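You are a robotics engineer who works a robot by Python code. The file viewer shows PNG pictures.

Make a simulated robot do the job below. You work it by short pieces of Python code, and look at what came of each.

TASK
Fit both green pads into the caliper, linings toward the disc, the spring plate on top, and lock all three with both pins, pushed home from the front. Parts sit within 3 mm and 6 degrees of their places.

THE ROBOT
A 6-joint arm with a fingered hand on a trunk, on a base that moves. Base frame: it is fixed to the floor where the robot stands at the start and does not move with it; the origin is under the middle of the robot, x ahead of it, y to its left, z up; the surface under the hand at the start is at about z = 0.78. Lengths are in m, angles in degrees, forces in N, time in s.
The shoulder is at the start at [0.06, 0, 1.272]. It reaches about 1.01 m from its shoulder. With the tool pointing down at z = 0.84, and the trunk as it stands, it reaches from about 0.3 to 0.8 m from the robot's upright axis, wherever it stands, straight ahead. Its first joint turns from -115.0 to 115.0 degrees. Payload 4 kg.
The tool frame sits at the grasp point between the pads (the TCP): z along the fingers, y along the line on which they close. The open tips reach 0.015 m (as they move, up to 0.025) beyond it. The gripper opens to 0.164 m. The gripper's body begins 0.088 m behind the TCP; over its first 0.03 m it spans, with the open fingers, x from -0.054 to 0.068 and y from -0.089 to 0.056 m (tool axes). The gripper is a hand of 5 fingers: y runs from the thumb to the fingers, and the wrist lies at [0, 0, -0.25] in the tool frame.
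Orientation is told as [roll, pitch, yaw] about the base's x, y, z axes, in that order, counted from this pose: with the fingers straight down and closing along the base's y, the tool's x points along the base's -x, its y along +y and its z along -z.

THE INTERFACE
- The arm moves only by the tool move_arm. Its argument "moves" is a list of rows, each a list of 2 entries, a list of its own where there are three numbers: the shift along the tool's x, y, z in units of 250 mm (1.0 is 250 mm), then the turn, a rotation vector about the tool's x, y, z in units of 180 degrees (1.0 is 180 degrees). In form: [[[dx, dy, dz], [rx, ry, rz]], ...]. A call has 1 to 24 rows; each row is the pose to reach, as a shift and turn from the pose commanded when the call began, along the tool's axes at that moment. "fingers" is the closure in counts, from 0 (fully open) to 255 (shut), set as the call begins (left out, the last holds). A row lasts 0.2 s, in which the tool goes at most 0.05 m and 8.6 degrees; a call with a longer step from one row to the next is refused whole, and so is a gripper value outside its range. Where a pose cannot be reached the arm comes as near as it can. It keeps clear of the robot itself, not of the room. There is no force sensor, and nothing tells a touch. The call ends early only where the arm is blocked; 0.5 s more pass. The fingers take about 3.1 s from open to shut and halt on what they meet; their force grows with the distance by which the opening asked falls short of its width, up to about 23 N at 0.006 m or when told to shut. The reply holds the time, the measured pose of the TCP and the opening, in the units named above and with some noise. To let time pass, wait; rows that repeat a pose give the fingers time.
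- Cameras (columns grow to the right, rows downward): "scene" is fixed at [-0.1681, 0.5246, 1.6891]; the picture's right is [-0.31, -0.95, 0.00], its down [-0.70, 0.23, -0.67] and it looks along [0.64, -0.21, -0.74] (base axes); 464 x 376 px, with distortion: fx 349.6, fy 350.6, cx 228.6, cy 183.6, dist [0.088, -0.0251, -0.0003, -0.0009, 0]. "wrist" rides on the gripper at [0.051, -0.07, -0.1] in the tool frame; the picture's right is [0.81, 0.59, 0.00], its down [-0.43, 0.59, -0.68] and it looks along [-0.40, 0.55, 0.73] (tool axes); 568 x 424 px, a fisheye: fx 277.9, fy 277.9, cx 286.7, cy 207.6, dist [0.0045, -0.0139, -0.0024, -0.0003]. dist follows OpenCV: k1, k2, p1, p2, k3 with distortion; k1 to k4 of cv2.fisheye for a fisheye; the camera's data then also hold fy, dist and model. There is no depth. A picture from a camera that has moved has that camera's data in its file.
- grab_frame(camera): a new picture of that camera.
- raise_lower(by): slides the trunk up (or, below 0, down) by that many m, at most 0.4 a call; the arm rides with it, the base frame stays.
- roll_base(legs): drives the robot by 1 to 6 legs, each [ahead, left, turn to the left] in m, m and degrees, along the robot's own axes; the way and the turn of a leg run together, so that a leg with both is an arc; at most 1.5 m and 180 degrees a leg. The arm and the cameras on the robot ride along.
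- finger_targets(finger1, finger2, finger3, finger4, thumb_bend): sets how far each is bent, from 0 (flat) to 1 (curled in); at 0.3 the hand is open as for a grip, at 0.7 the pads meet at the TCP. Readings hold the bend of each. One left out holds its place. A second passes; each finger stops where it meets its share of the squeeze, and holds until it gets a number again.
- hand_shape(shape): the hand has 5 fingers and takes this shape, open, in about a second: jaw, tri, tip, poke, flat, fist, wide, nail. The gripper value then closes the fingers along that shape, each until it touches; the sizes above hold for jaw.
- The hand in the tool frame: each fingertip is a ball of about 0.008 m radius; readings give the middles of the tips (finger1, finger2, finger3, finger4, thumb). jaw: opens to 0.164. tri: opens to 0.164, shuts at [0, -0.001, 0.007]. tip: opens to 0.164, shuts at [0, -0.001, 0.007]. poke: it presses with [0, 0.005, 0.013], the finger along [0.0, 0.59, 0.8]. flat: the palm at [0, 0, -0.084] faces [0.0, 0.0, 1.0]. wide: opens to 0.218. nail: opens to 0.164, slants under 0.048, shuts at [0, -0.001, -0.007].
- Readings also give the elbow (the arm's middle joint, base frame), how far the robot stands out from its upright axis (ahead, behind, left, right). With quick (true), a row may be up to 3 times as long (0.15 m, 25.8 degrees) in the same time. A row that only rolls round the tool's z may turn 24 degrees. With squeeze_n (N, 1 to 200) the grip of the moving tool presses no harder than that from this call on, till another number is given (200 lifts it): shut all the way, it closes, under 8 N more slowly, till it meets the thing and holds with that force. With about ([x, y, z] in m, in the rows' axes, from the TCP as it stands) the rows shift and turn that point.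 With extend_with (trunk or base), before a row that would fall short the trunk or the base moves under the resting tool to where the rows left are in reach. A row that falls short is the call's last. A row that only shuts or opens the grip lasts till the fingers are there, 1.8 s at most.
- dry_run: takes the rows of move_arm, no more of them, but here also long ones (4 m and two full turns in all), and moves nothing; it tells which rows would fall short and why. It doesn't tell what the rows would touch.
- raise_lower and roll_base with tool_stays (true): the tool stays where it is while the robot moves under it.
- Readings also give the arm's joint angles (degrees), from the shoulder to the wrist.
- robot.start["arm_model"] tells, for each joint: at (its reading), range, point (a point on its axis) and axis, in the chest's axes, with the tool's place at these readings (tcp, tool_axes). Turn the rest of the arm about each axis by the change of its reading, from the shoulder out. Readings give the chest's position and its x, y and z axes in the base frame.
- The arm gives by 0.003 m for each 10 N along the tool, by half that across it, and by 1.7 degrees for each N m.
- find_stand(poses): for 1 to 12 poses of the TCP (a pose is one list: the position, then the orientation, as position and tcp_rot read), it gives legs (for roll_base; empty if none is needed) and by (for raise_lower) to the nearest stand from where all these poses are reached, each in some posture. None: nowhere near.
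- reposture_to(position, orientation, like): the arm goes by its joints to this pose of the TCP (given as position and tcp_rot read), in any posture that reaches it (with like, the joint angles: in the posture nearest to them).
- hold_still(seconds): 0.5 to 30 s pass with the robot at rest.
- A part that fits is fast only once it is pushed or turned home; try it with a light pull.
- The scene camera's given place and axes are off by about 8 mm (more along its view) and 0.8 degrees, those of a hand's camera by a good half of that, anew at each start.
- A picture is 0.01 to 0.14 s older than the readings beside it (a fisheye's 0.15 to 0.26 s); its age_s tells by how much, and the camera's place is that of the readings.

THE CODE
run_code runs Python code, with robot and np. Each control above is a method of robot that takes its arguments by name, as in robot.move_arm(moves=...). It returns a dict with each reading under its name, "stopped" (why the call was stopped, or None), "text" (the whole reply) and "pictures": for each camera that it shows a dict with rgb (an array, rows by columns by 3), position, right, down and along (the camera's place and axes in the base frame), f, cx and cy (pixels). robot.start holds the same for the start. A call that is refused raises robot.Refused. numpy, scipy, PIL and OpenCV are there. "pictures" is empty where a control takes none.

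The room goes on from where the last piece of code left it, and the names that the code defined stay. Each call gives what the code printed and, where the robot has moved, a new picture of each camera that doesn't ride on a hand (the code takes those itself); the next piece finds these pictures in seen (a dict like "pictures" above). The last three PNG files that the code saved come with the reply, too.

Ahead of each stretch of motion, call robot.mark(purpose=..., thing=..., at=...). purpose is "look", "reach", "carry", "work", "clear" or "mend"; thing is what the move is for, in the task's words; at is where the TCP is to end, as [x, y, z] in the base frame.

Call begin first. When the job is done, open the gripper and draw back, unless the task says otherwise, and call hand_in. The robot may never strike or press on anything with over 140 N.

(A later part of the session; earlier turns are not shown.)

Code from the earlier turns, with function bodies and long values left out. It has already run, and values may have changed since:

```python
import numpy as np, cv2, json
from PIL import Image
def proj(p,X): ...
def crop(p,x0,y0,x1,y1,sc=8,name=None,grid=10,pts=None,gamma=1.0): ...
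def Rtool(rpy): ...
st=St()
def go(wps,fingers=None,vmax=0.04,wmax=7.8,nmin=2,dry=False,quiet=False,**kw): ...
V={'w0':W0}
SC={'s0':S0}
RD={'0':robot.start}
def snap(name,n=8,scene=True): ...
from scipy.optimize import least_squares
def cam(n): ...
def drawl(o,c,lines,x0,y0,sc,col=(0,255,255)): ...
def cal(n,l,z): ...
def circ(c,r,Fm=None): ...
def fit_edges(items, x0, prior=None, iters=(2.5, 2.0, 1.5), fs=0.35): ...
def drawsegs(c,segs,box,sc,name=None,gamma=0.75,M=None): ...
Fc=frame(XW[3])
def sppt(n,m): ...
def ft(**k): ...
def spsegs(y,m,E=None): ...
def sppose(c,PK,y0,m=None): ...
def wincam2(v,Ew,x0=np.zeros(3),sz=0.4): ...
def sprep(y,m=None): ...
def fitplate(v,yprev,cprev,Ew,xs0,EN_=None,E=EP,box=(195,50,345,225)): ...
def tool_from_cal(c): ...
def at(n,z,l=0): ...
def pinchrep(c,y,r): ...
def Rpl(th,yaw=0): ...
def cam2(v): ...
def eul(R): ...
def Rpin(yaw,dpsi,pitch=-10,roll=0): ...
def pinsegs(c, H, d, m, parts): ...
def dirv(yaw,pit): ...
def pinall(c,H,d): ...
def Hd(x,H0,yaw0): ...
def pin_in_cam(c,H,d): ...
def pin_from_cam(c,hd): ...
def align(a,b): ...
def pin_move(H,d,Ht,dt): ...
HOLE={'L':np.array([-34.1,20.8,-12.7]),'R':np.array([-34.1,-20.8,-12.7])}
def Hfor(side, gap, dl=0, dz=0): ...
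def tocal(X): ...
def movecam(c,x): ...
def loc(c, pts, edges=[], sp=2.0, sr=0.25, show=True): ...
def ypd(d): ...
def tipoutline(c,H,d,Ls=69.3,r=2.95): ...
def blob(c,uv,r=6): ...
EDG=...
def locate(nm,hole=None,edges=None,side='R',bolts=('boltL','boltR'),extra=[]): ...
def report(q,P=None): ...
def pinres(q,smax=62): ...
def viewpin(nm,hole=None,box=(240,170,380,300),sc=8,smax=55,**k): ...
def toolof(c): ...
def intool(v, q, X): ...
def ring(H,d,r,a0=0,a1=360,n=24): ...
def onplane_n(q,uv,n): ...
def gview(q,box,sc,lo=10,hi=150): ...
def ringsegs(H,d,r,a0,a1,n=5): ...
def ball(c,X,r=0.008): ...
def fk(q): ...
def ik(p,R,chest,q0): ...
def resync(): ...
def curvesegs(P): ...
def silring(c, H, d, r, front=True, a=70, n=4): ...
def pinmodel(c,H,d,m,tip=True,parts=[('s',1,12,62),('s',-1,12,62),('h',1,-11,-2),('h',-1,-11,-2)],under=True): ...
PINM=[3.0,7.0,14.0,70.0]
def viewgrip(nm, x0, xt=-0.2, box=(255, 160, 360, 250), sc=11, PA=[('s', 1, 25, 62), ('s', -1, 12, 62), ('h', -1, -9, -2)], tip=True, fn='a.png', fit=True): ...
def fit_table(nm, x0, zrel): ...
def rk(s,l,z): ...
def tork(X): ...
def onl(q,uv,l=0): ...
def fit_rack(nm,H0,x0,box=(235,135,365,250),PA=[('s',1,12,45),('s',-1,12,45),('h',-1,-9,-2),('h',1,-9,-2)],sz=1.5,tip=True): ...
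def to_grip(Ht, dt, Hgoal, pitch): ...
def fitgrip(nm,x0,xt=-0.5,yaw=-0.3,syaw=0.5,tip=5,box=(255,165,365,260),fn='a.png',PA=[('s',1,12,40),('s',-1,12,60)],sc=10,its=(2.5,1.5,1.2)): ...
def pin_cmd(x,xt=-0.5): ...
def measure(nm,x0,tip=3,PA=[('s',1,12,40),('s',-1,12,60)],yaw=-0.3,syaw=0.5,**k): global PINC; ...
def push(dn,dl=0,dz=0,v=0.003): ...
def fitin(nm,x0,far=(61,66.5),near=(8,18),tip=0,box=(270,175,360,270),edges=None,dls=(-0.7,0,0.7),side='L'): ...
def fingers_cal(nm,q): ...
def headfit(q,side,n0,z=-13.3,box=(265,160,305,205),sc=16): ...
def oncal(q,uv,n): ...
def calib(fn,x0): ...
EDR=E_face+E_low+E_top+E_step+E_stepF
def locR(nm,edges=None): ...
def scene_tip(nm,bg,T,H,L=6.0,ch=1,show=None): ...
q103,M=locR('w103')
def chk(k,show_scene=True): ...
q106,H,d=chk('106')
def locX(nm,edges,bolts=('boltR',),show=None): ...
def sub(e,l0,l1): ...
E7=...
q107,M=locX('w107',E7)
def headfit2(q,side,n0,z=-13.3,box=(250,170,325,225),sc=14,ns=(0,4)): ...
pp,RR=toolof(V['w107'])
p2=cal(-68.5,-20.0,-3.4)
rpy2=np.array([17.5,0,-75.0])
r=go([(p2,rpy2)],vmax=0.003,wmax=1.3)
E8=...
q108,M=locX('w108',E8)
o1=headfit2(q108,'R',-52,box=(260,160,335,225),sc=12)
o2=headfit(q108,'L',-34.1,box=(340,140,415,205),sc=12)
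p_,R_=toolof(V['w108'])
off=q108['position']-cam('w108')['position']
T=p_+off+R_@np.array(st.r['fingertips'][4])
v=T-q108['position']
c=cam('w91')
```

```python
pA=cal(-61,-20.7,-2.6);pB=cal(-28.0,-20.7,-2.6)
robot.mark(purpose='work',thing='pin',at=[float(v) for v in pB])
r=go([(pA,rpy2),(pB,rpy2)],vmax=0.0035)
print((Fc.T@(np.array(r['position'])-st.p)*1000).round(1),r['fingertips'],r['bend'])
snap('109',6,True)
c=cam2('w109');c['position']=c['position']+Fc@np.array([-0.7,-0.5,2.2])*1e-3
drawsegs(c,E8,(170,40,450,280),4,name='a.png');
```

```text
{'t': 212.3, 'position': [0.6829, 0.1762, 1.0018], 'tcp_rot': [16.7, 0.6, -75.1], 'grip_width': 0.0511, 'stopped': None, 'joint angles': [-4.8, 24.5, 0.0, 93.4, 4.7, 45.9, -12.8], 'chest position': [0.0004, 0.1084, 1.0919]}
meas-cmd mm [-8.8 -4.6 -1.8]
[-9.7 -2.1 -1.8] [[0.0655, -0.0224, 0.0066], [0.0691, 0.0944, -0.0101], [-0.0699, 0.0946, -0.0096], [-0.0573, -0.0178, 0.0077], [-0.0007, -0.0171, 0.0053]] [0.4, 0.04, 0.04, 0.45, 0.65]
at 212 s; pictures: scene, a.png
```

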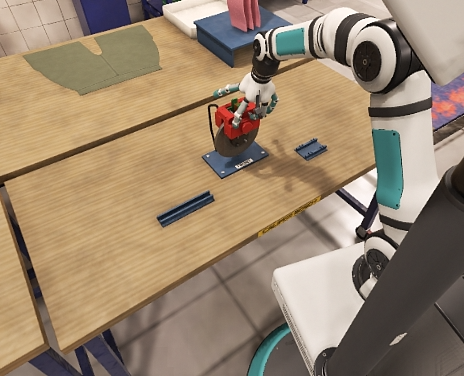

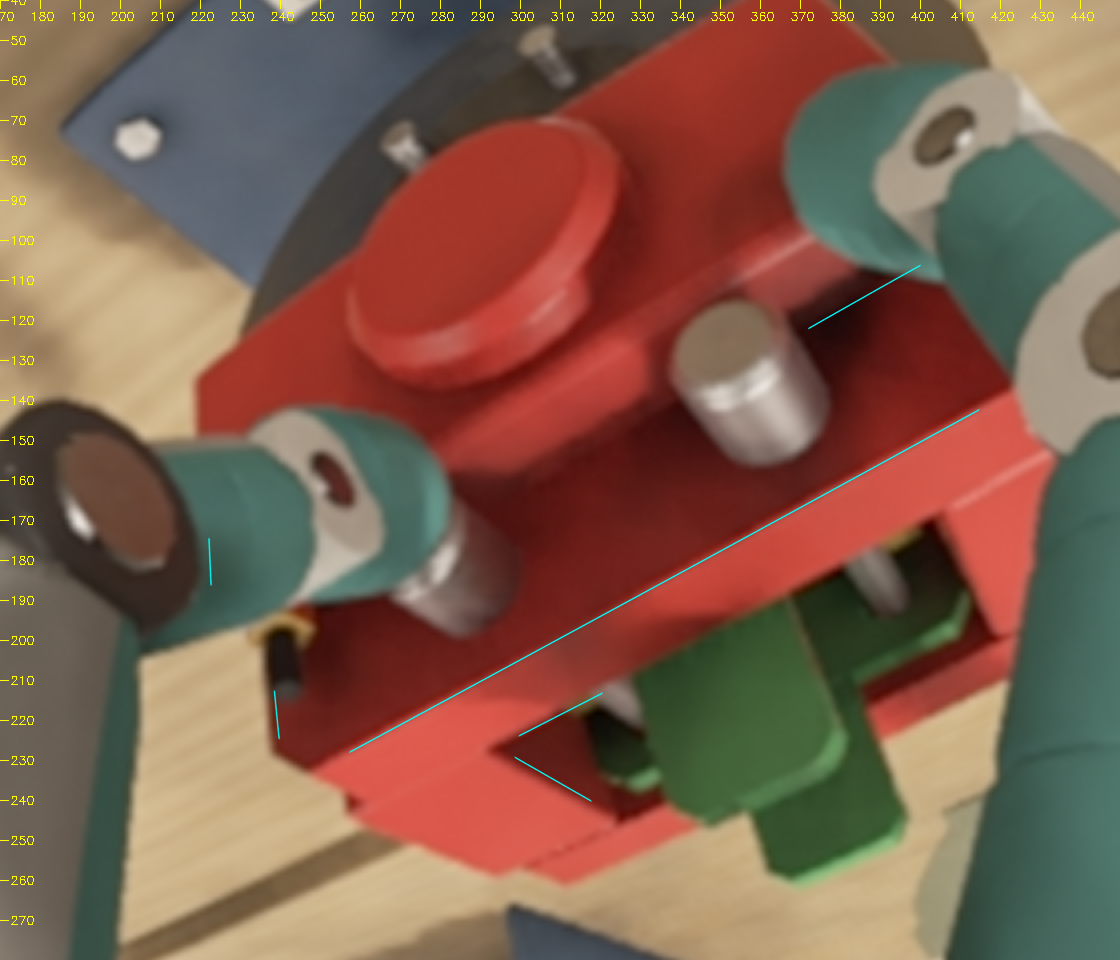

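```python
E9=[sub(EDG[0],-45,40),sub(EDG[1],-28,-18),sub(EDG[2],28,38),sub(EDG[2],-10,0),(EDG[3][0],EDG[3][0]+(EDG[3][1]-EDG[3][0])*0.8,0,1)]
q109,M=locX('w109',E9)
o1=headfit(q109,'R',-34.5,box=(255,150,310,205),sc=14)
o2=headfit(q109,'L',-34.1,box=(330,110,385,165),sc=14)
Image.fromarray(np.hstack([o1,o2])).save('a.png')
fingers_cal('w109',q109)
print(RD['93']['fingertips'])
Image.fromarray(np.hstack([crop(cam('w93'),240,135,320,215,10,gamma=0.6),crop(q109,240,135,320,215,10,gamma=0.6)])).save('b.png')
```

```text
loc [ 1.71  1.19 -1.06 -0.22 -0.07 -0.12] sd [0.65 0.84 0.36 0.14 0.17 0.21] [array([-0.3,  0.1])]
head n,l,z [-32.85  -0.02 -13.24] [0.19 0.07 0.13] 0.12
head n,l,z [-33.36   0.98 -13.29] [0.23 0.08 0.15] 0.2
tips [array([-55.3,  43.8, -15.3]), array([51.8, 46.4, 34.1]), array([ 51.3, -92.6,  32.5]), array([-51.4, -79. , -16. ]), array([-51. , -22.4, -13.1])]
[[0.0432, -0.0133, 0.0067], [0.0691, 0.0944, -0.0101], [-0.0699, 0.0946, -0.0096], [-0.0425, -0.0134, 0.0057], [0.0003, -0.022, 0.0076]]
at 212 s; pictures: a.png, b.png
```

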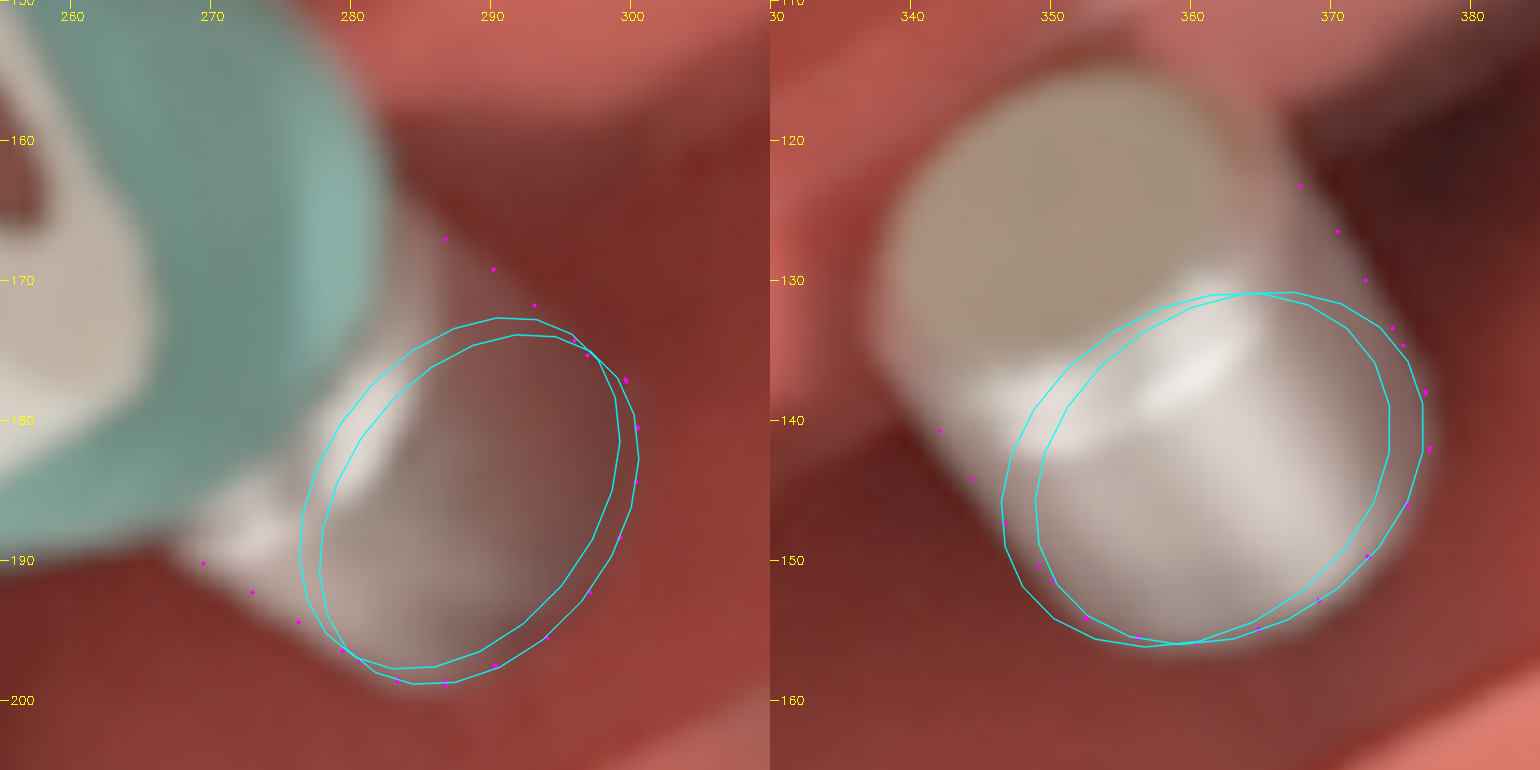

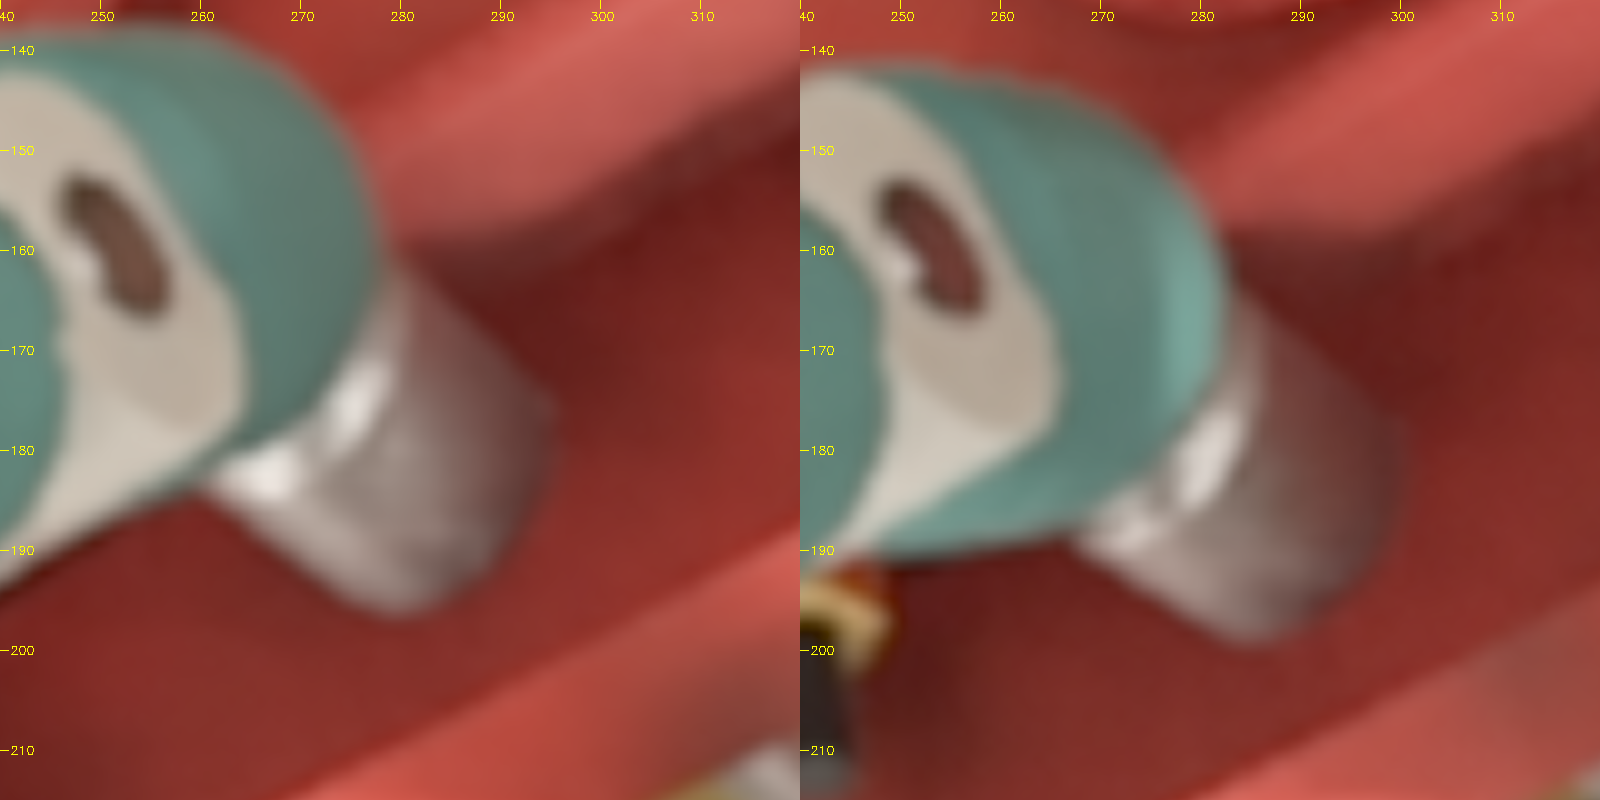

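```python
ims=[]
for q in (q103,q106,q108,q109):
    u=proj(q,[cal(-40,-48,-14)])[0];b=(int(u[0])-16,int(u[1])-22,int(u[0])+16,int(u[1])+18)
    o=crop(q,*b,12,gamma=0.6,grid=5)
    drawl(o,q,[ring(cal(-40,-48,-8),np.array([0,0,1.]),2.5),ring(cal(-40,-48,-17),np.array([0,0,1.]),4.5),ring(cal(-40,-48,-22),np.array([0,0,1.]),4.5)],b[0],b[1],12);ims.append(o)
Image.fromarray(np.hstack(ims)).save('a.png')
Image.fromarray(np.hstack([crop(cam('w94'),180,130,360,270,5,gamma=0.7),crop(cam('w95'),180,130,360,270,5,gamma=0.7)])).save('b.png')
```

```text
code102:10: RuntimeWarning: invalid value encountered in divide
  u=np.cross([0,0,1],d);u/=np.linalg.norm(u);w=np.cross(d,u)
code16:10: RuntimeWarning: invalid value encountered in cast
  cv2.polylines(o,[np.round(uv*16).astype(np.int32)],False,col,1,cv2.LINE_AA,4)
at 212 s; pictures: a.png, b.png
```

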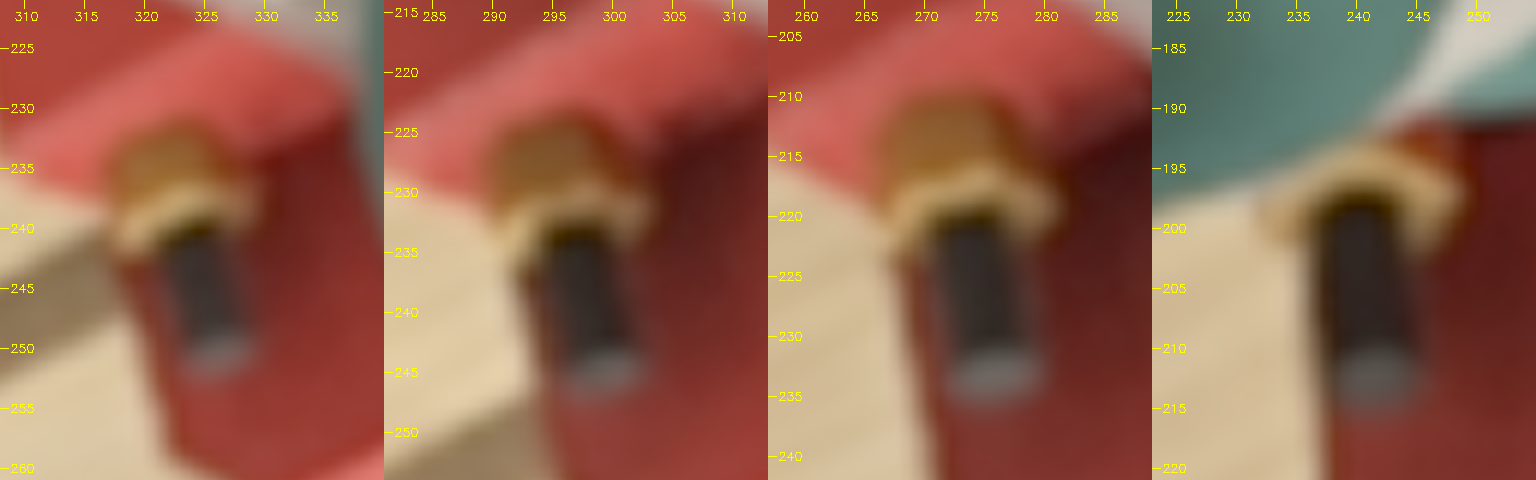

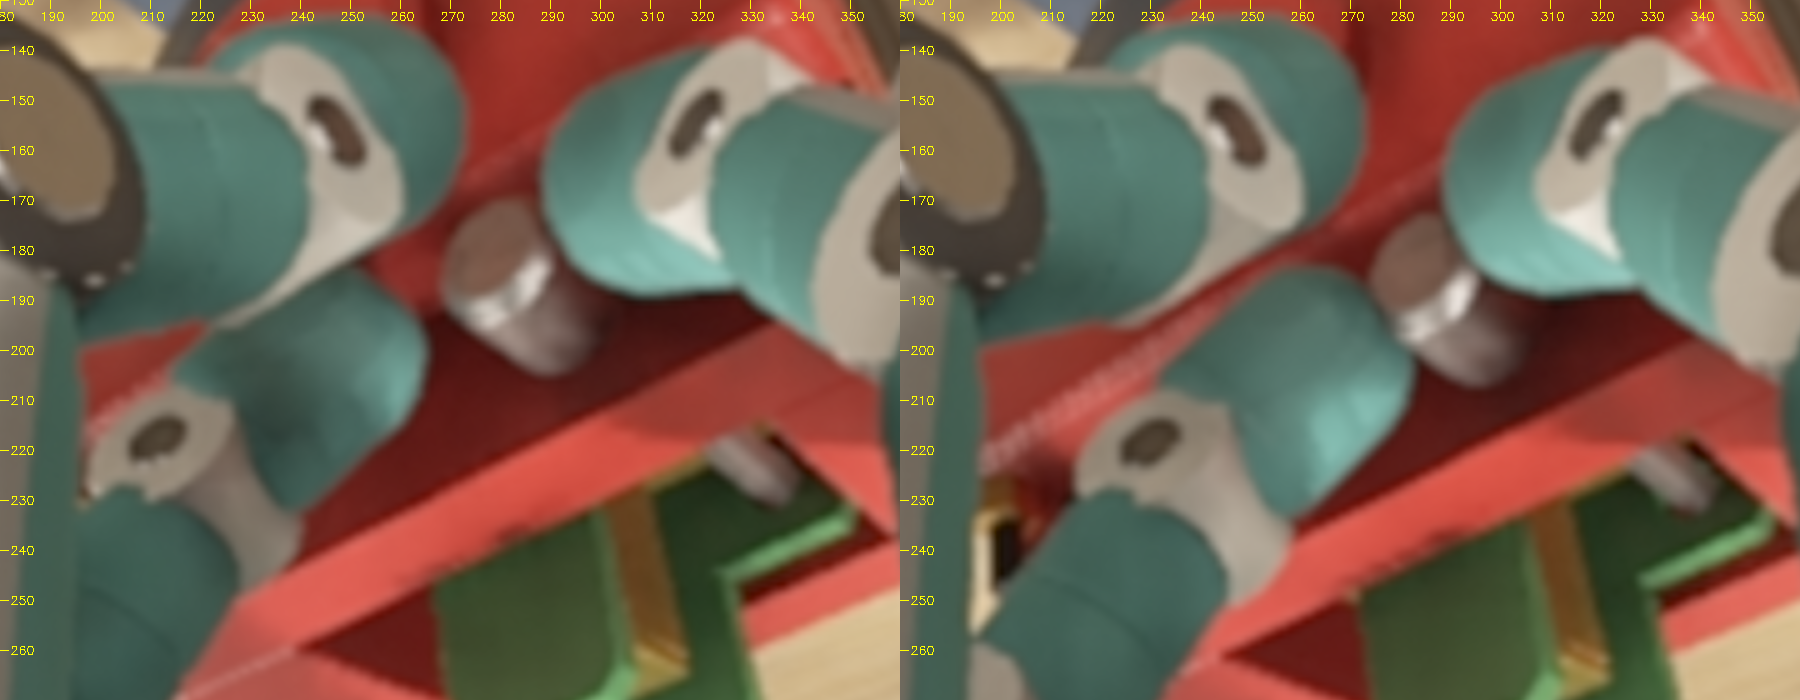

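```python
obs=[(q103,(325.8,250.7)),(q106,(299.3,244.8)),(q108,(275.8,232.8)),(q109,(241.3,212.5))]
s=least_squares(lambda x:np.concatenate([proj(q,[cal(*x)])[0]-u for q,u in obs]),[-40,-48,-8.]);print('nipple top',s.x.round(1),s.fun.round(1))
NT=s.x
# distal link of f4 from the picture of the left pull: tip and joint, in tool axes (approx.)
tip4=np.array([-15.,-3.5,8.5]);dip4=np.array([-30,-9,-2.]);pip4=np.array([-46,-14,-22.])
c=cam('w95');p_,R_=toolof(V['w95']);o=crop(c,170,130,380,300,5,gamma=0.7)
def sph(c,X,r): v=X-c['position'];return ring(X,v/np.linalg.norm(v),r)
drawl(o,c,[sph(c,p_+R_@(t*np.array([sx,1,1]))*1e-3,8.5) for t in(tip4,dip4,pip4) for sx in(1,-1)],170,130,5);Image.fromarray(o).save('a.png')
for yaw in(-75,-81):
    R=Rtool(np.array([17.5,0,yaw]));P0=cal(-44.5,-20.8,-12.8)-R@np.array([0,-3.5,8.5])*1e-3
    pts=[tocal(P0+R@(tip4+(dip4-tip4)*t)*1e-3) for t in np.linspace(0,1,8)]+[tocal(P0+R@(dip4+(pip4-dip4)*t)*1e-3) for t in np.linspace(0,1,8)]
    cl=lambda p,z0,z1,r:np.hypot(max(np.hypot(*(p[:2]-NT[:2]))-r,0),max(z0-p[2],p[2]-z1,0))-8.5
    print(yaw,tocal(P0).round(1),'cap',round(min(cl(p,-17,NT[2],2.3) for p in pts),1),'hex',round(min(cl(p,-22,NT[2]-8,4.5) for p in pts),1))
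    pts=[tocal(P0+R@((tip4+(dip4-tip4)*t)*[-1,1,1])*1e-3) for t in np.linspace(0,1,8)]+[tocal(P0+R@((dip4+(pip4-dip4)*t)*[-1,1,1])*1e-3) for t in np.linspace(0,1,8)]
    print('left head',round(min(np.hypot(max(np.hypot(p[1]-21.3,p[2]+13.3)-7,0),max(-47.5-p[0],0))-8.5 for p in pts),1))
```

```text
nipple top [-40.2 -47.6  -7.8] [ 0.5 -0.6 -0.1 -0.1 -0.   0.2 -0.2  0.2]
-75 [-43.7 -20.8  -3.6] cap -1.2 hex -0.7
left head 1.1
-81 [-43.7 -20.9  -3.6] cap 1.0 hex 0.4
left head -0.8
at 212 s; pictures: a.png
```

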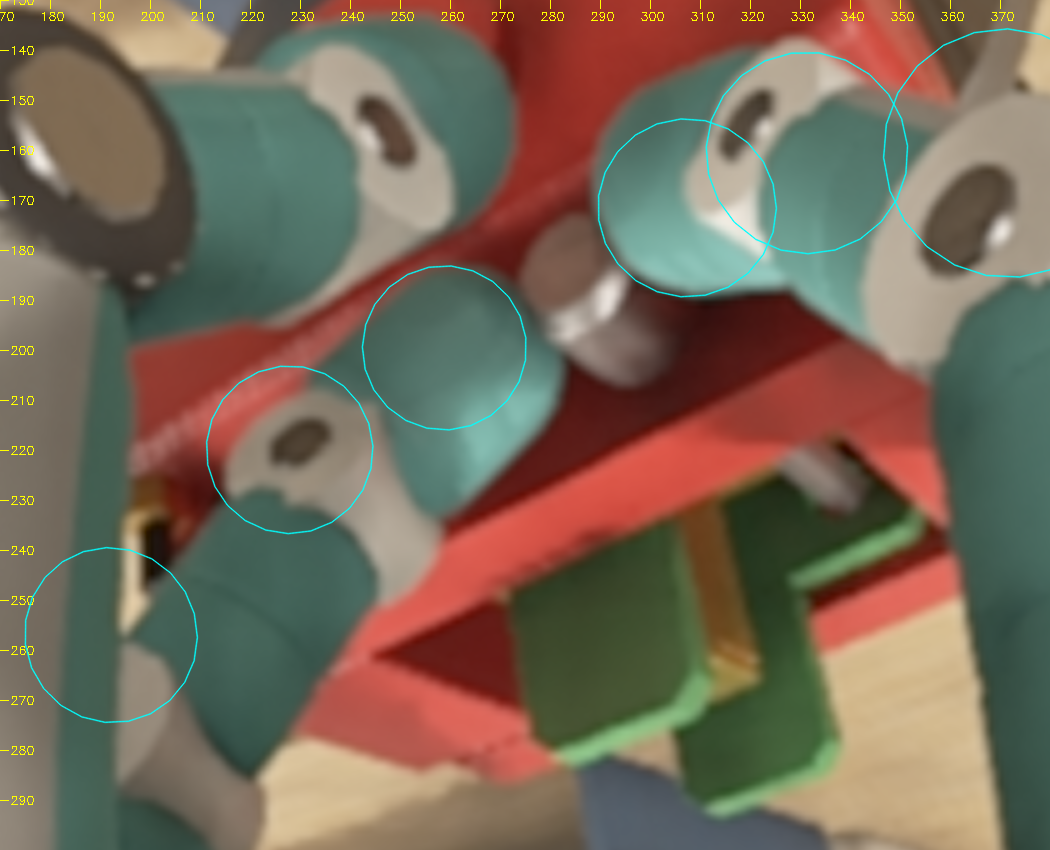

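```python
rpy3=np.array([17.5,0,-78.0]);pC=cal(-54,-19.8,-3.2);pD=cal(-46,-19.8,-3.2)
robot.mark(purpose='work',thing='pin',at=[float(v) for v in pD])
r=go([(cal(-42,-20.5,-2.8),rpy2),(pC,rpy3)],vmax=0.006,wmax=1.5)
ft(finger1=0.65,finger4=0.655,thumb_bend=0.61)
r=go([(pD,rpy3)],vmax=0.001)
print(r['fingertips'],r['bend'])
snap('110',6,True)
E10=[sub(EDG[0],-40,-15),sub(EDG[1],-28,-18),(EDG[3][0],EDG[3][0]+(EDG[3][1]-EDG[3][0])*0.8,0,1),sub(EDG[0],30,45)]
c=cam2('w110');c['position']=c['position']+Fc@np.array([-0.7,-0.5,2.2])*1e-3
drawsegs(c,E10,(190,90,430,280),5,name='a.png');
```

```text
{'t': 214.0, 'position': [0.6662, 0.1726, 1.0031], 'tcp_rot': [17.5, 0.3, -78.1], 'grip_width': 0.0509, 'stopped': None, 'joint angles': [-5.1, 20.8, 0.0, 98.7, 3.5, 43.1, -9.0], 'chest position': [0.0018, 0.1098, 1.0923]}
meas-cmd mm [-0.2 -2.3  0.1]
{'t': 215.3, 'position': [0.6661, 0.1725, 1.0029], 'tcp_rot': [17.4, 0.3, -78.0], 'grip_width': 0.0258, 'stopped': None, 'joint angles': [-5.0, 20.8, 0.0, 98.7, 3.5, 43.2, -9.1], 'chest position': [0.0017, 0.1097, 1.0923]}
[[0.0383, -0.0125, 0.0104], [0.0691, 0.0944, -0.0101], [-0.0699, 0.0946, -0.0096], [-0.0327, -0.0112, 0.0095], [-0.0002, -0.0259, 0.0056]] [0.54, 0.04, 0.04, 0.56, 0.61]
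{'t': 217.4, 'position': [0.674, 0.1751, 1.004], 'tcp_rot': [17.4, 0.3, -78.0], 'grip_width': 0.012, 'stopped': None, 'joint angles': [-5.1, 22.0, 0.0, 97.0, 3.4, 43.7, -9.0], 'chest position': [0.0018, 0.1097, 1.0923]}
meas-cmd mm [-0.1 -1.9  1. ]
[[0.0178, -0.0064, 0.0066], [0.0691, 0.0944, -0.0101], [-0.0699, 0.0946, -0.0096], [-0.0179, -0.0055, 0.0068], [-0.0002, -0.0259, 0.0056]] [0.65, 0.04, 0.04, 0.65, 0.61]
at 217 s; pictures: scene, a.png
```

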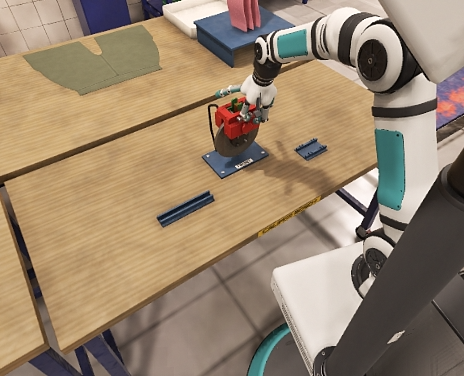

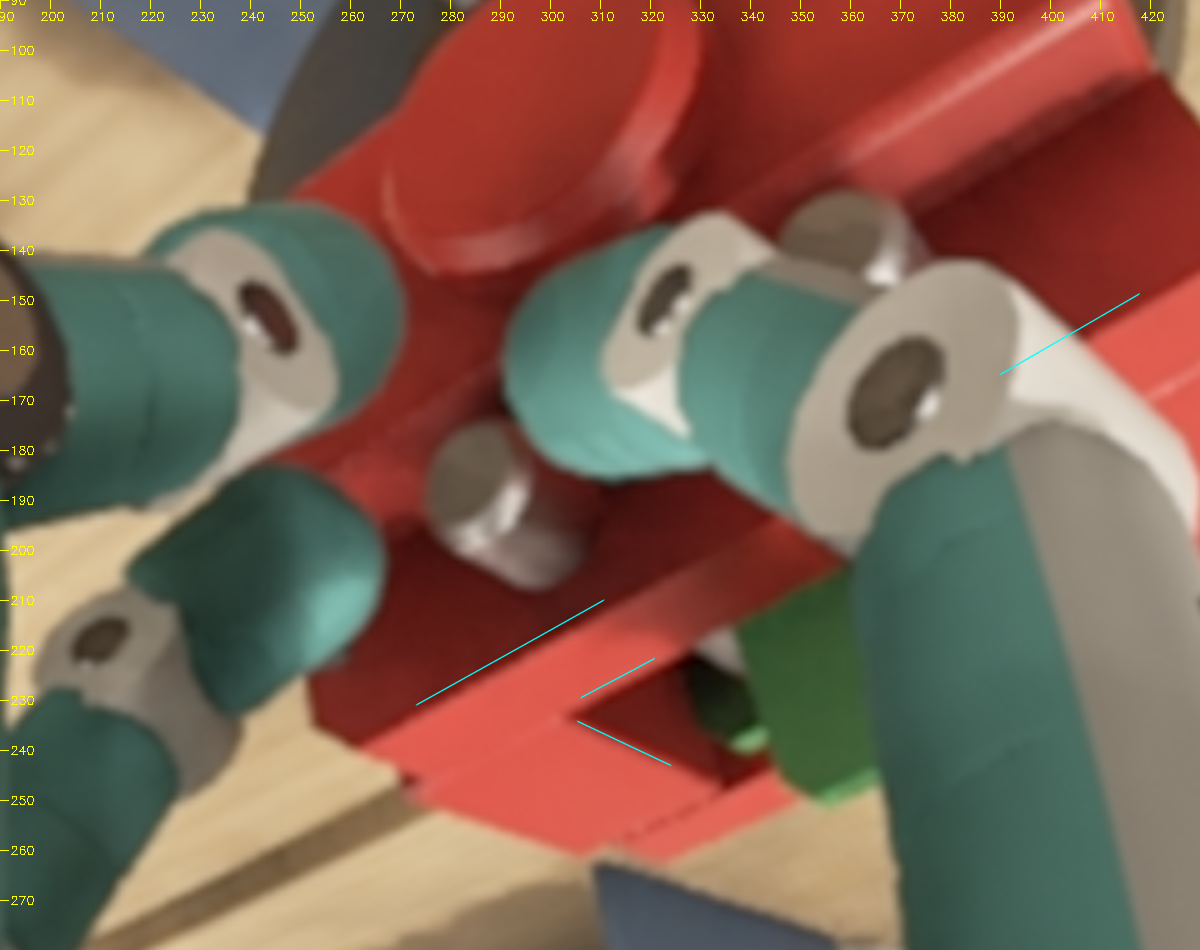

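```python
robot.mark(purpose='work',thing='pin',at=[float(v) for v in cal(-47,-19.8,-3.6)])
ft(finger1=0.672,finger4=0.672)
r=push(3.0,0,-0.4,v=0.001)
snap('111',4,False)
r=push(-5.0,0,0,v=0.0012)
snap('112',6,True)
ims=[]
for k in('111','112'):
    q,M=locX('w'+k,E10[:3]+[sub(EDG[0],42,48),sub(EDG[2],36,48)])
    pp,RR=toolof(V['w'+k]);print('meas-cmd',(Fc.T@(pp-st.p)*1000).round(1))
    o=crop(q,230,140,340,240,8,gamma=0.65);drawl(o,q,[ring(cal(-33.0,-20.8,-13.25),Fc[:,0],7)],230,140,8);ims.append(o)
    globals()['q'+k]=q
Image.fromarray(np.hstack(ims)).save('a.png')
```

```text
{'t': 218.7, 'position': [0.674, 0.1753, 1.004], 'tcp_rot': [17.4, 0.3, -78.0], 'grip_width': 0.0108, 'stopped': None, 'joint angles': [-5.1, 22.0, 0.0, 97.0, 3.4, 43.7, -9.0], 'chest position': [0.0017, 0.1098, 1.0923]}
[[0.0128, -0.0041, 0.0063], [0.0691, 0.0944, -0.0101], [-0.0699, 0.0946, -0.0096], [-0.0137, -0.0052, 0.0072], [-0.0002, -0.0259, 0.0056]] [0.67, 0.04, 0.04, 0.67, 0.61]
220.2 meas-cmd (n,l,z) [-0.9 -1.1 -0.2] [17.4, 0.3, -78.0] None [[0.0128, -0.0041, 0.0063], [-0.0137, -0.0052, 0.0072], [-0.0002, -0.0259, 0.0056]]
221.9 meas-cmd (n,l,z) [-1.  -2.4  0.3] [17.4, 0.3, -78.0] None [[0.0148, -0.0043, 0.0062], [-0.0136, -0.006, 0.007], [-0.0002, -0.0259, 0.0056]]
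loc [ 0.26  0.5  -0.5  -0.08  0.03 -0.37] sd [0.67 1.01 0.35 0.14 0.17 0.24] [array([-0.3,  0. ])]
meas-cmd [ 5.1 -1.7 -0.6]
loc [ 0.91 -0.57 -0.1  -0.12 -0.05 -0.23] sd [0.69 0.95 0.35 0.13 0.17 0.22] [array([-0.2,  0.1])]
meas-cmd [-1.  -1.  -0.7]
at 222 s; pictures: scene, a.png
```

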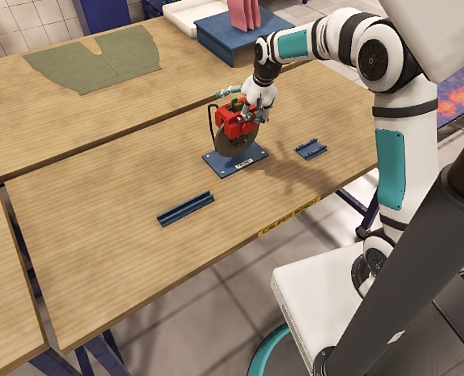

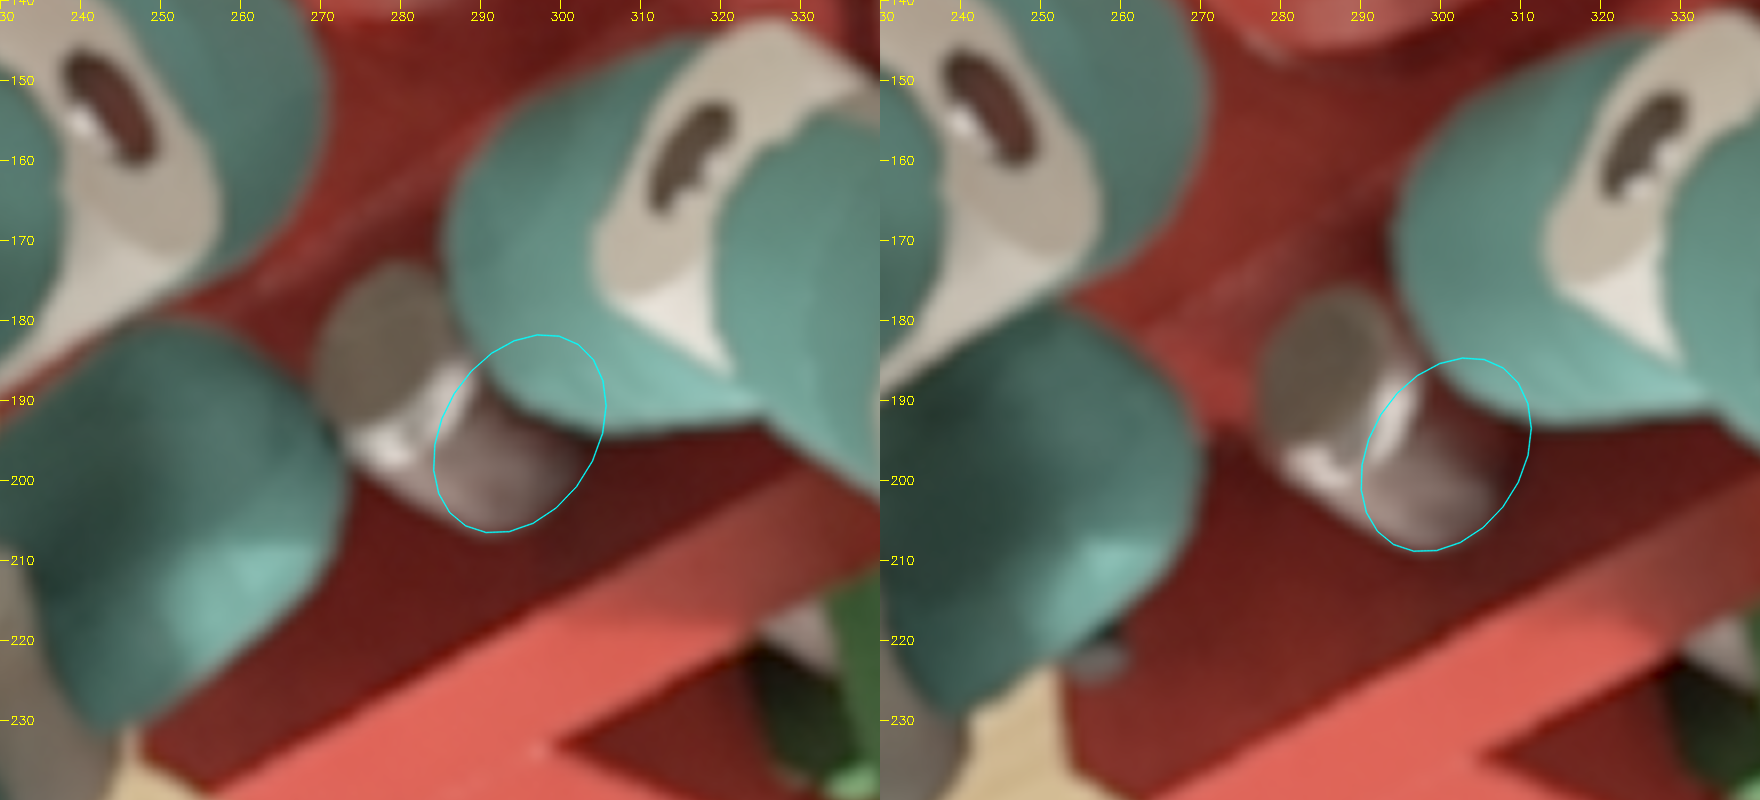

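```python
pE=cal(-110,-15,130);rpyE=np.array([8,0,-76.0])
go([(cal(-66,-19.8,4),rpy3),(cal(-90,-18,50),np.array([14,0,-77.])),(pE,rpyE)],dry=True)
robot.mark(purpose='clear',thing='pin',at=[float(v) for v in pE])
r=go([(cal(-58,-19.8,-2),rpy3),(cal(-70,-19.8,10),rpy3)],vmax=0.012)
r=go([(cal(-90,-18,50),np.array([14,0,-77.])),(pE,rpyE)],vmax=0.018,fingers=0)
print(r['fingertips'],r['bend'])
snap('113',8,True)
c=cam2('w113');u=proj(c,[cal(0,0,-5)])[0];print(u)
crop(c,int(u[0])-70,int(u[1])-60,int(u[0])+70,int(u[1])+60,8,name='a.png',gamma=0.7)
crop(cam('s113'),205,85,275,145,15,name='b.png',gamma=0.8,grid=5)
Image.fromarray(np.clip(V['w113']['rgb'],0,255).astype(np.uint8)).resize((1136,848),Image.BICUBIC).save('c.png')
```

```text
every row is in reach
fingertips at the last pose, as now bent (base frame): [[0.604, 0.176, 1.129], [0.683, 0.251, 1.16], [0.717, 0.117, 1.159], [0.609, 0.148, 1.128], [0.587, 0.156, 1.126]]
{'t': 223.0, 'position': [0.6527, 0.1687, 1.0156], 'tcp_rot': [17.5, 0.3, -78.0], 'grip_width': 0.0105, 'stopped': None, 'joint angles': [-4.7, 17.8, 0.0, 101.0, 3.6, 43.9, -9.5], 'chest position': [0.0016, 0.1097, 1.0923]}
meas-cmd mm [ 1.7 -2.  -0.6]
{'t': 225.2, 'position': [0.6114, 0.1623, 1.1361], 'tcp_rot': [7.9, 0.4, -76.2], 'grip_width': 0.164, 'stopped': None, 'joint angles': [-4.7, 12.4, 0.0, 89.2, 1.8, 70.5, -9.6], 'chest position': [0.0015, 0.1097, 1.0923]}
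meas-cmd mm [ 0.3 -2.6 -0.1]
[[0.1128, -0.0372, -0.0103], [0.0534, 0.0722, 0.007], [-0.0526, 0.0733, 0.0074], [-0.1132, -0.0372, -0.0117], [0.0008, -0.0904, 0.0058]] [0.0, 0.3, 0.29, 0.0, 0.3]
[349.94374867 153.5040785 ]
at 225 s; pictures: scene, a.png, b.png, c.png
```

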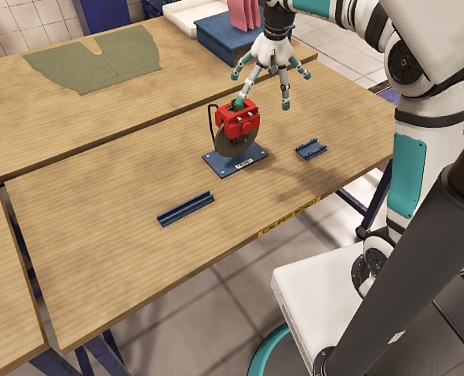

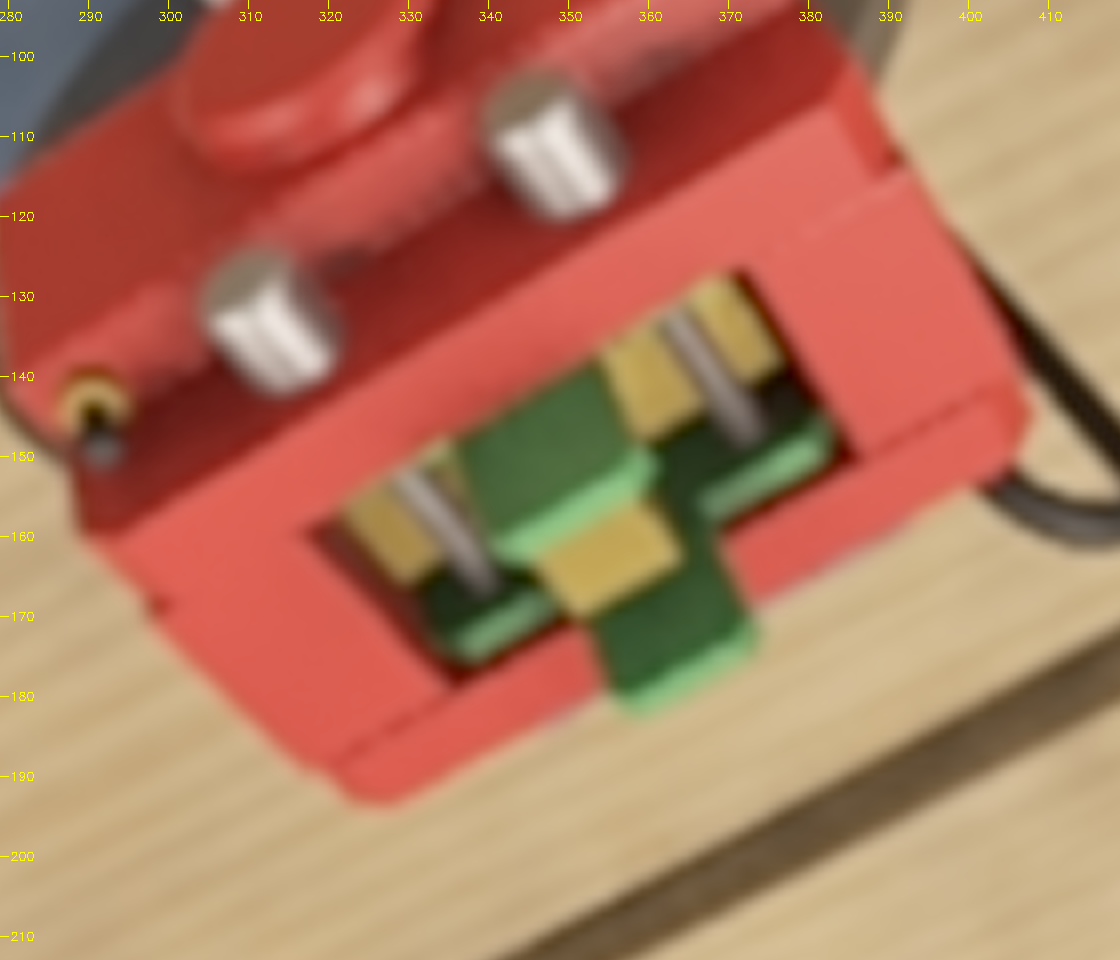

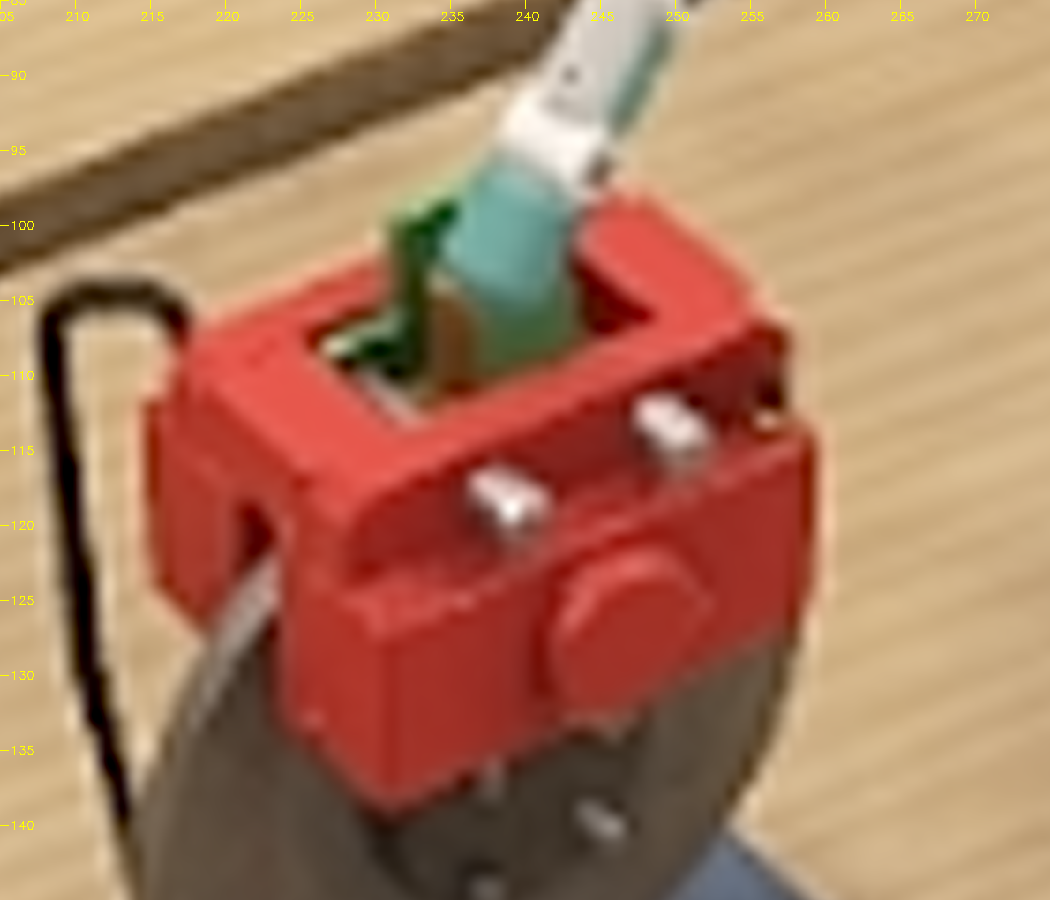

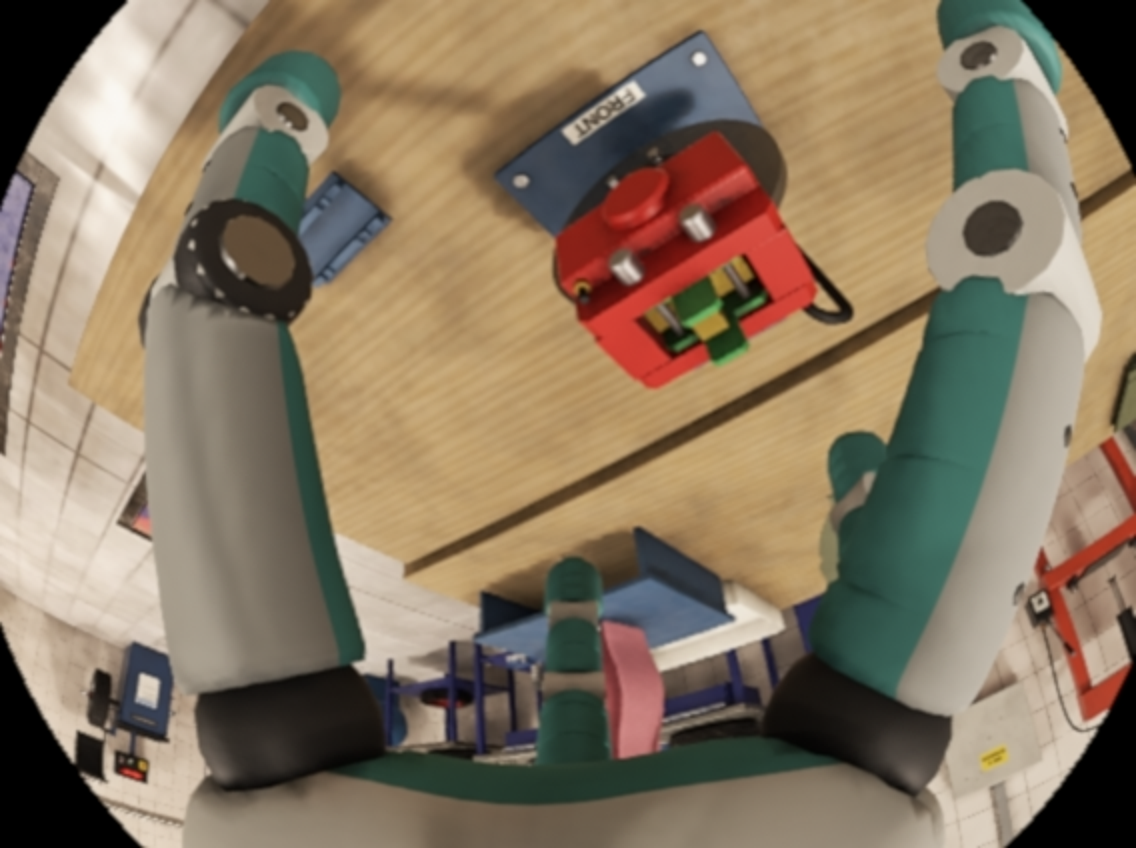

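```python
E13=[sub(EDG[0],-45,45),sub(EDG[1],-28,-14),sub(EDG[1],14,28),sub(EDG[2],32,46),EDG[3]]
q113,M=locX('w113',E13,bolts=('boltL','boltR'))
o1=headfit(q113,'R',-33.5,box=(298,118,330,150),sc=20);o2=headfit(q113,'L',-33.5,box=(332,96,364,128),sc=20)
Image.fromarray(np.hstack([o1,o2])).save('a.png')
a=robot.start['pictures']['scene']['rgb'];b=np.clip(SC['s113']['rgb'],0,255).astype(np.uint8)
Image.fromarray(np.hstack([np.asarray(a,np.uint8),b])).resize((1856,752),Image.BICUBIC).save('b.png')
fingers_cal('w113',q113)
```

```text
loc [ 0.67  0.76 -1.11 -0.31 -0.17 -0.05] sd [1.35 1.13 0.93 0.15 0.17 0.18] [array([-0.4,  0.1]), array([-0. ,  0.3])]
head n,l,z [-33.52   0.01 -13.31] [0.29 0.08 0.15] 0.28
head n,l,z [-33.6    0.01 -13.3 ] [0.31 0.08 0.15] 0.29
tips [array([-145.6,   98.4,  135.3]), array([-36.3,  36.6, 132.5]), array([-37.5, -69.4, 131.4]), array([-150.9, -127.5,  134.8]), array([-198.7,  -12.2,  111.2])]
at 225 s; pictures: a.png, b.png
```

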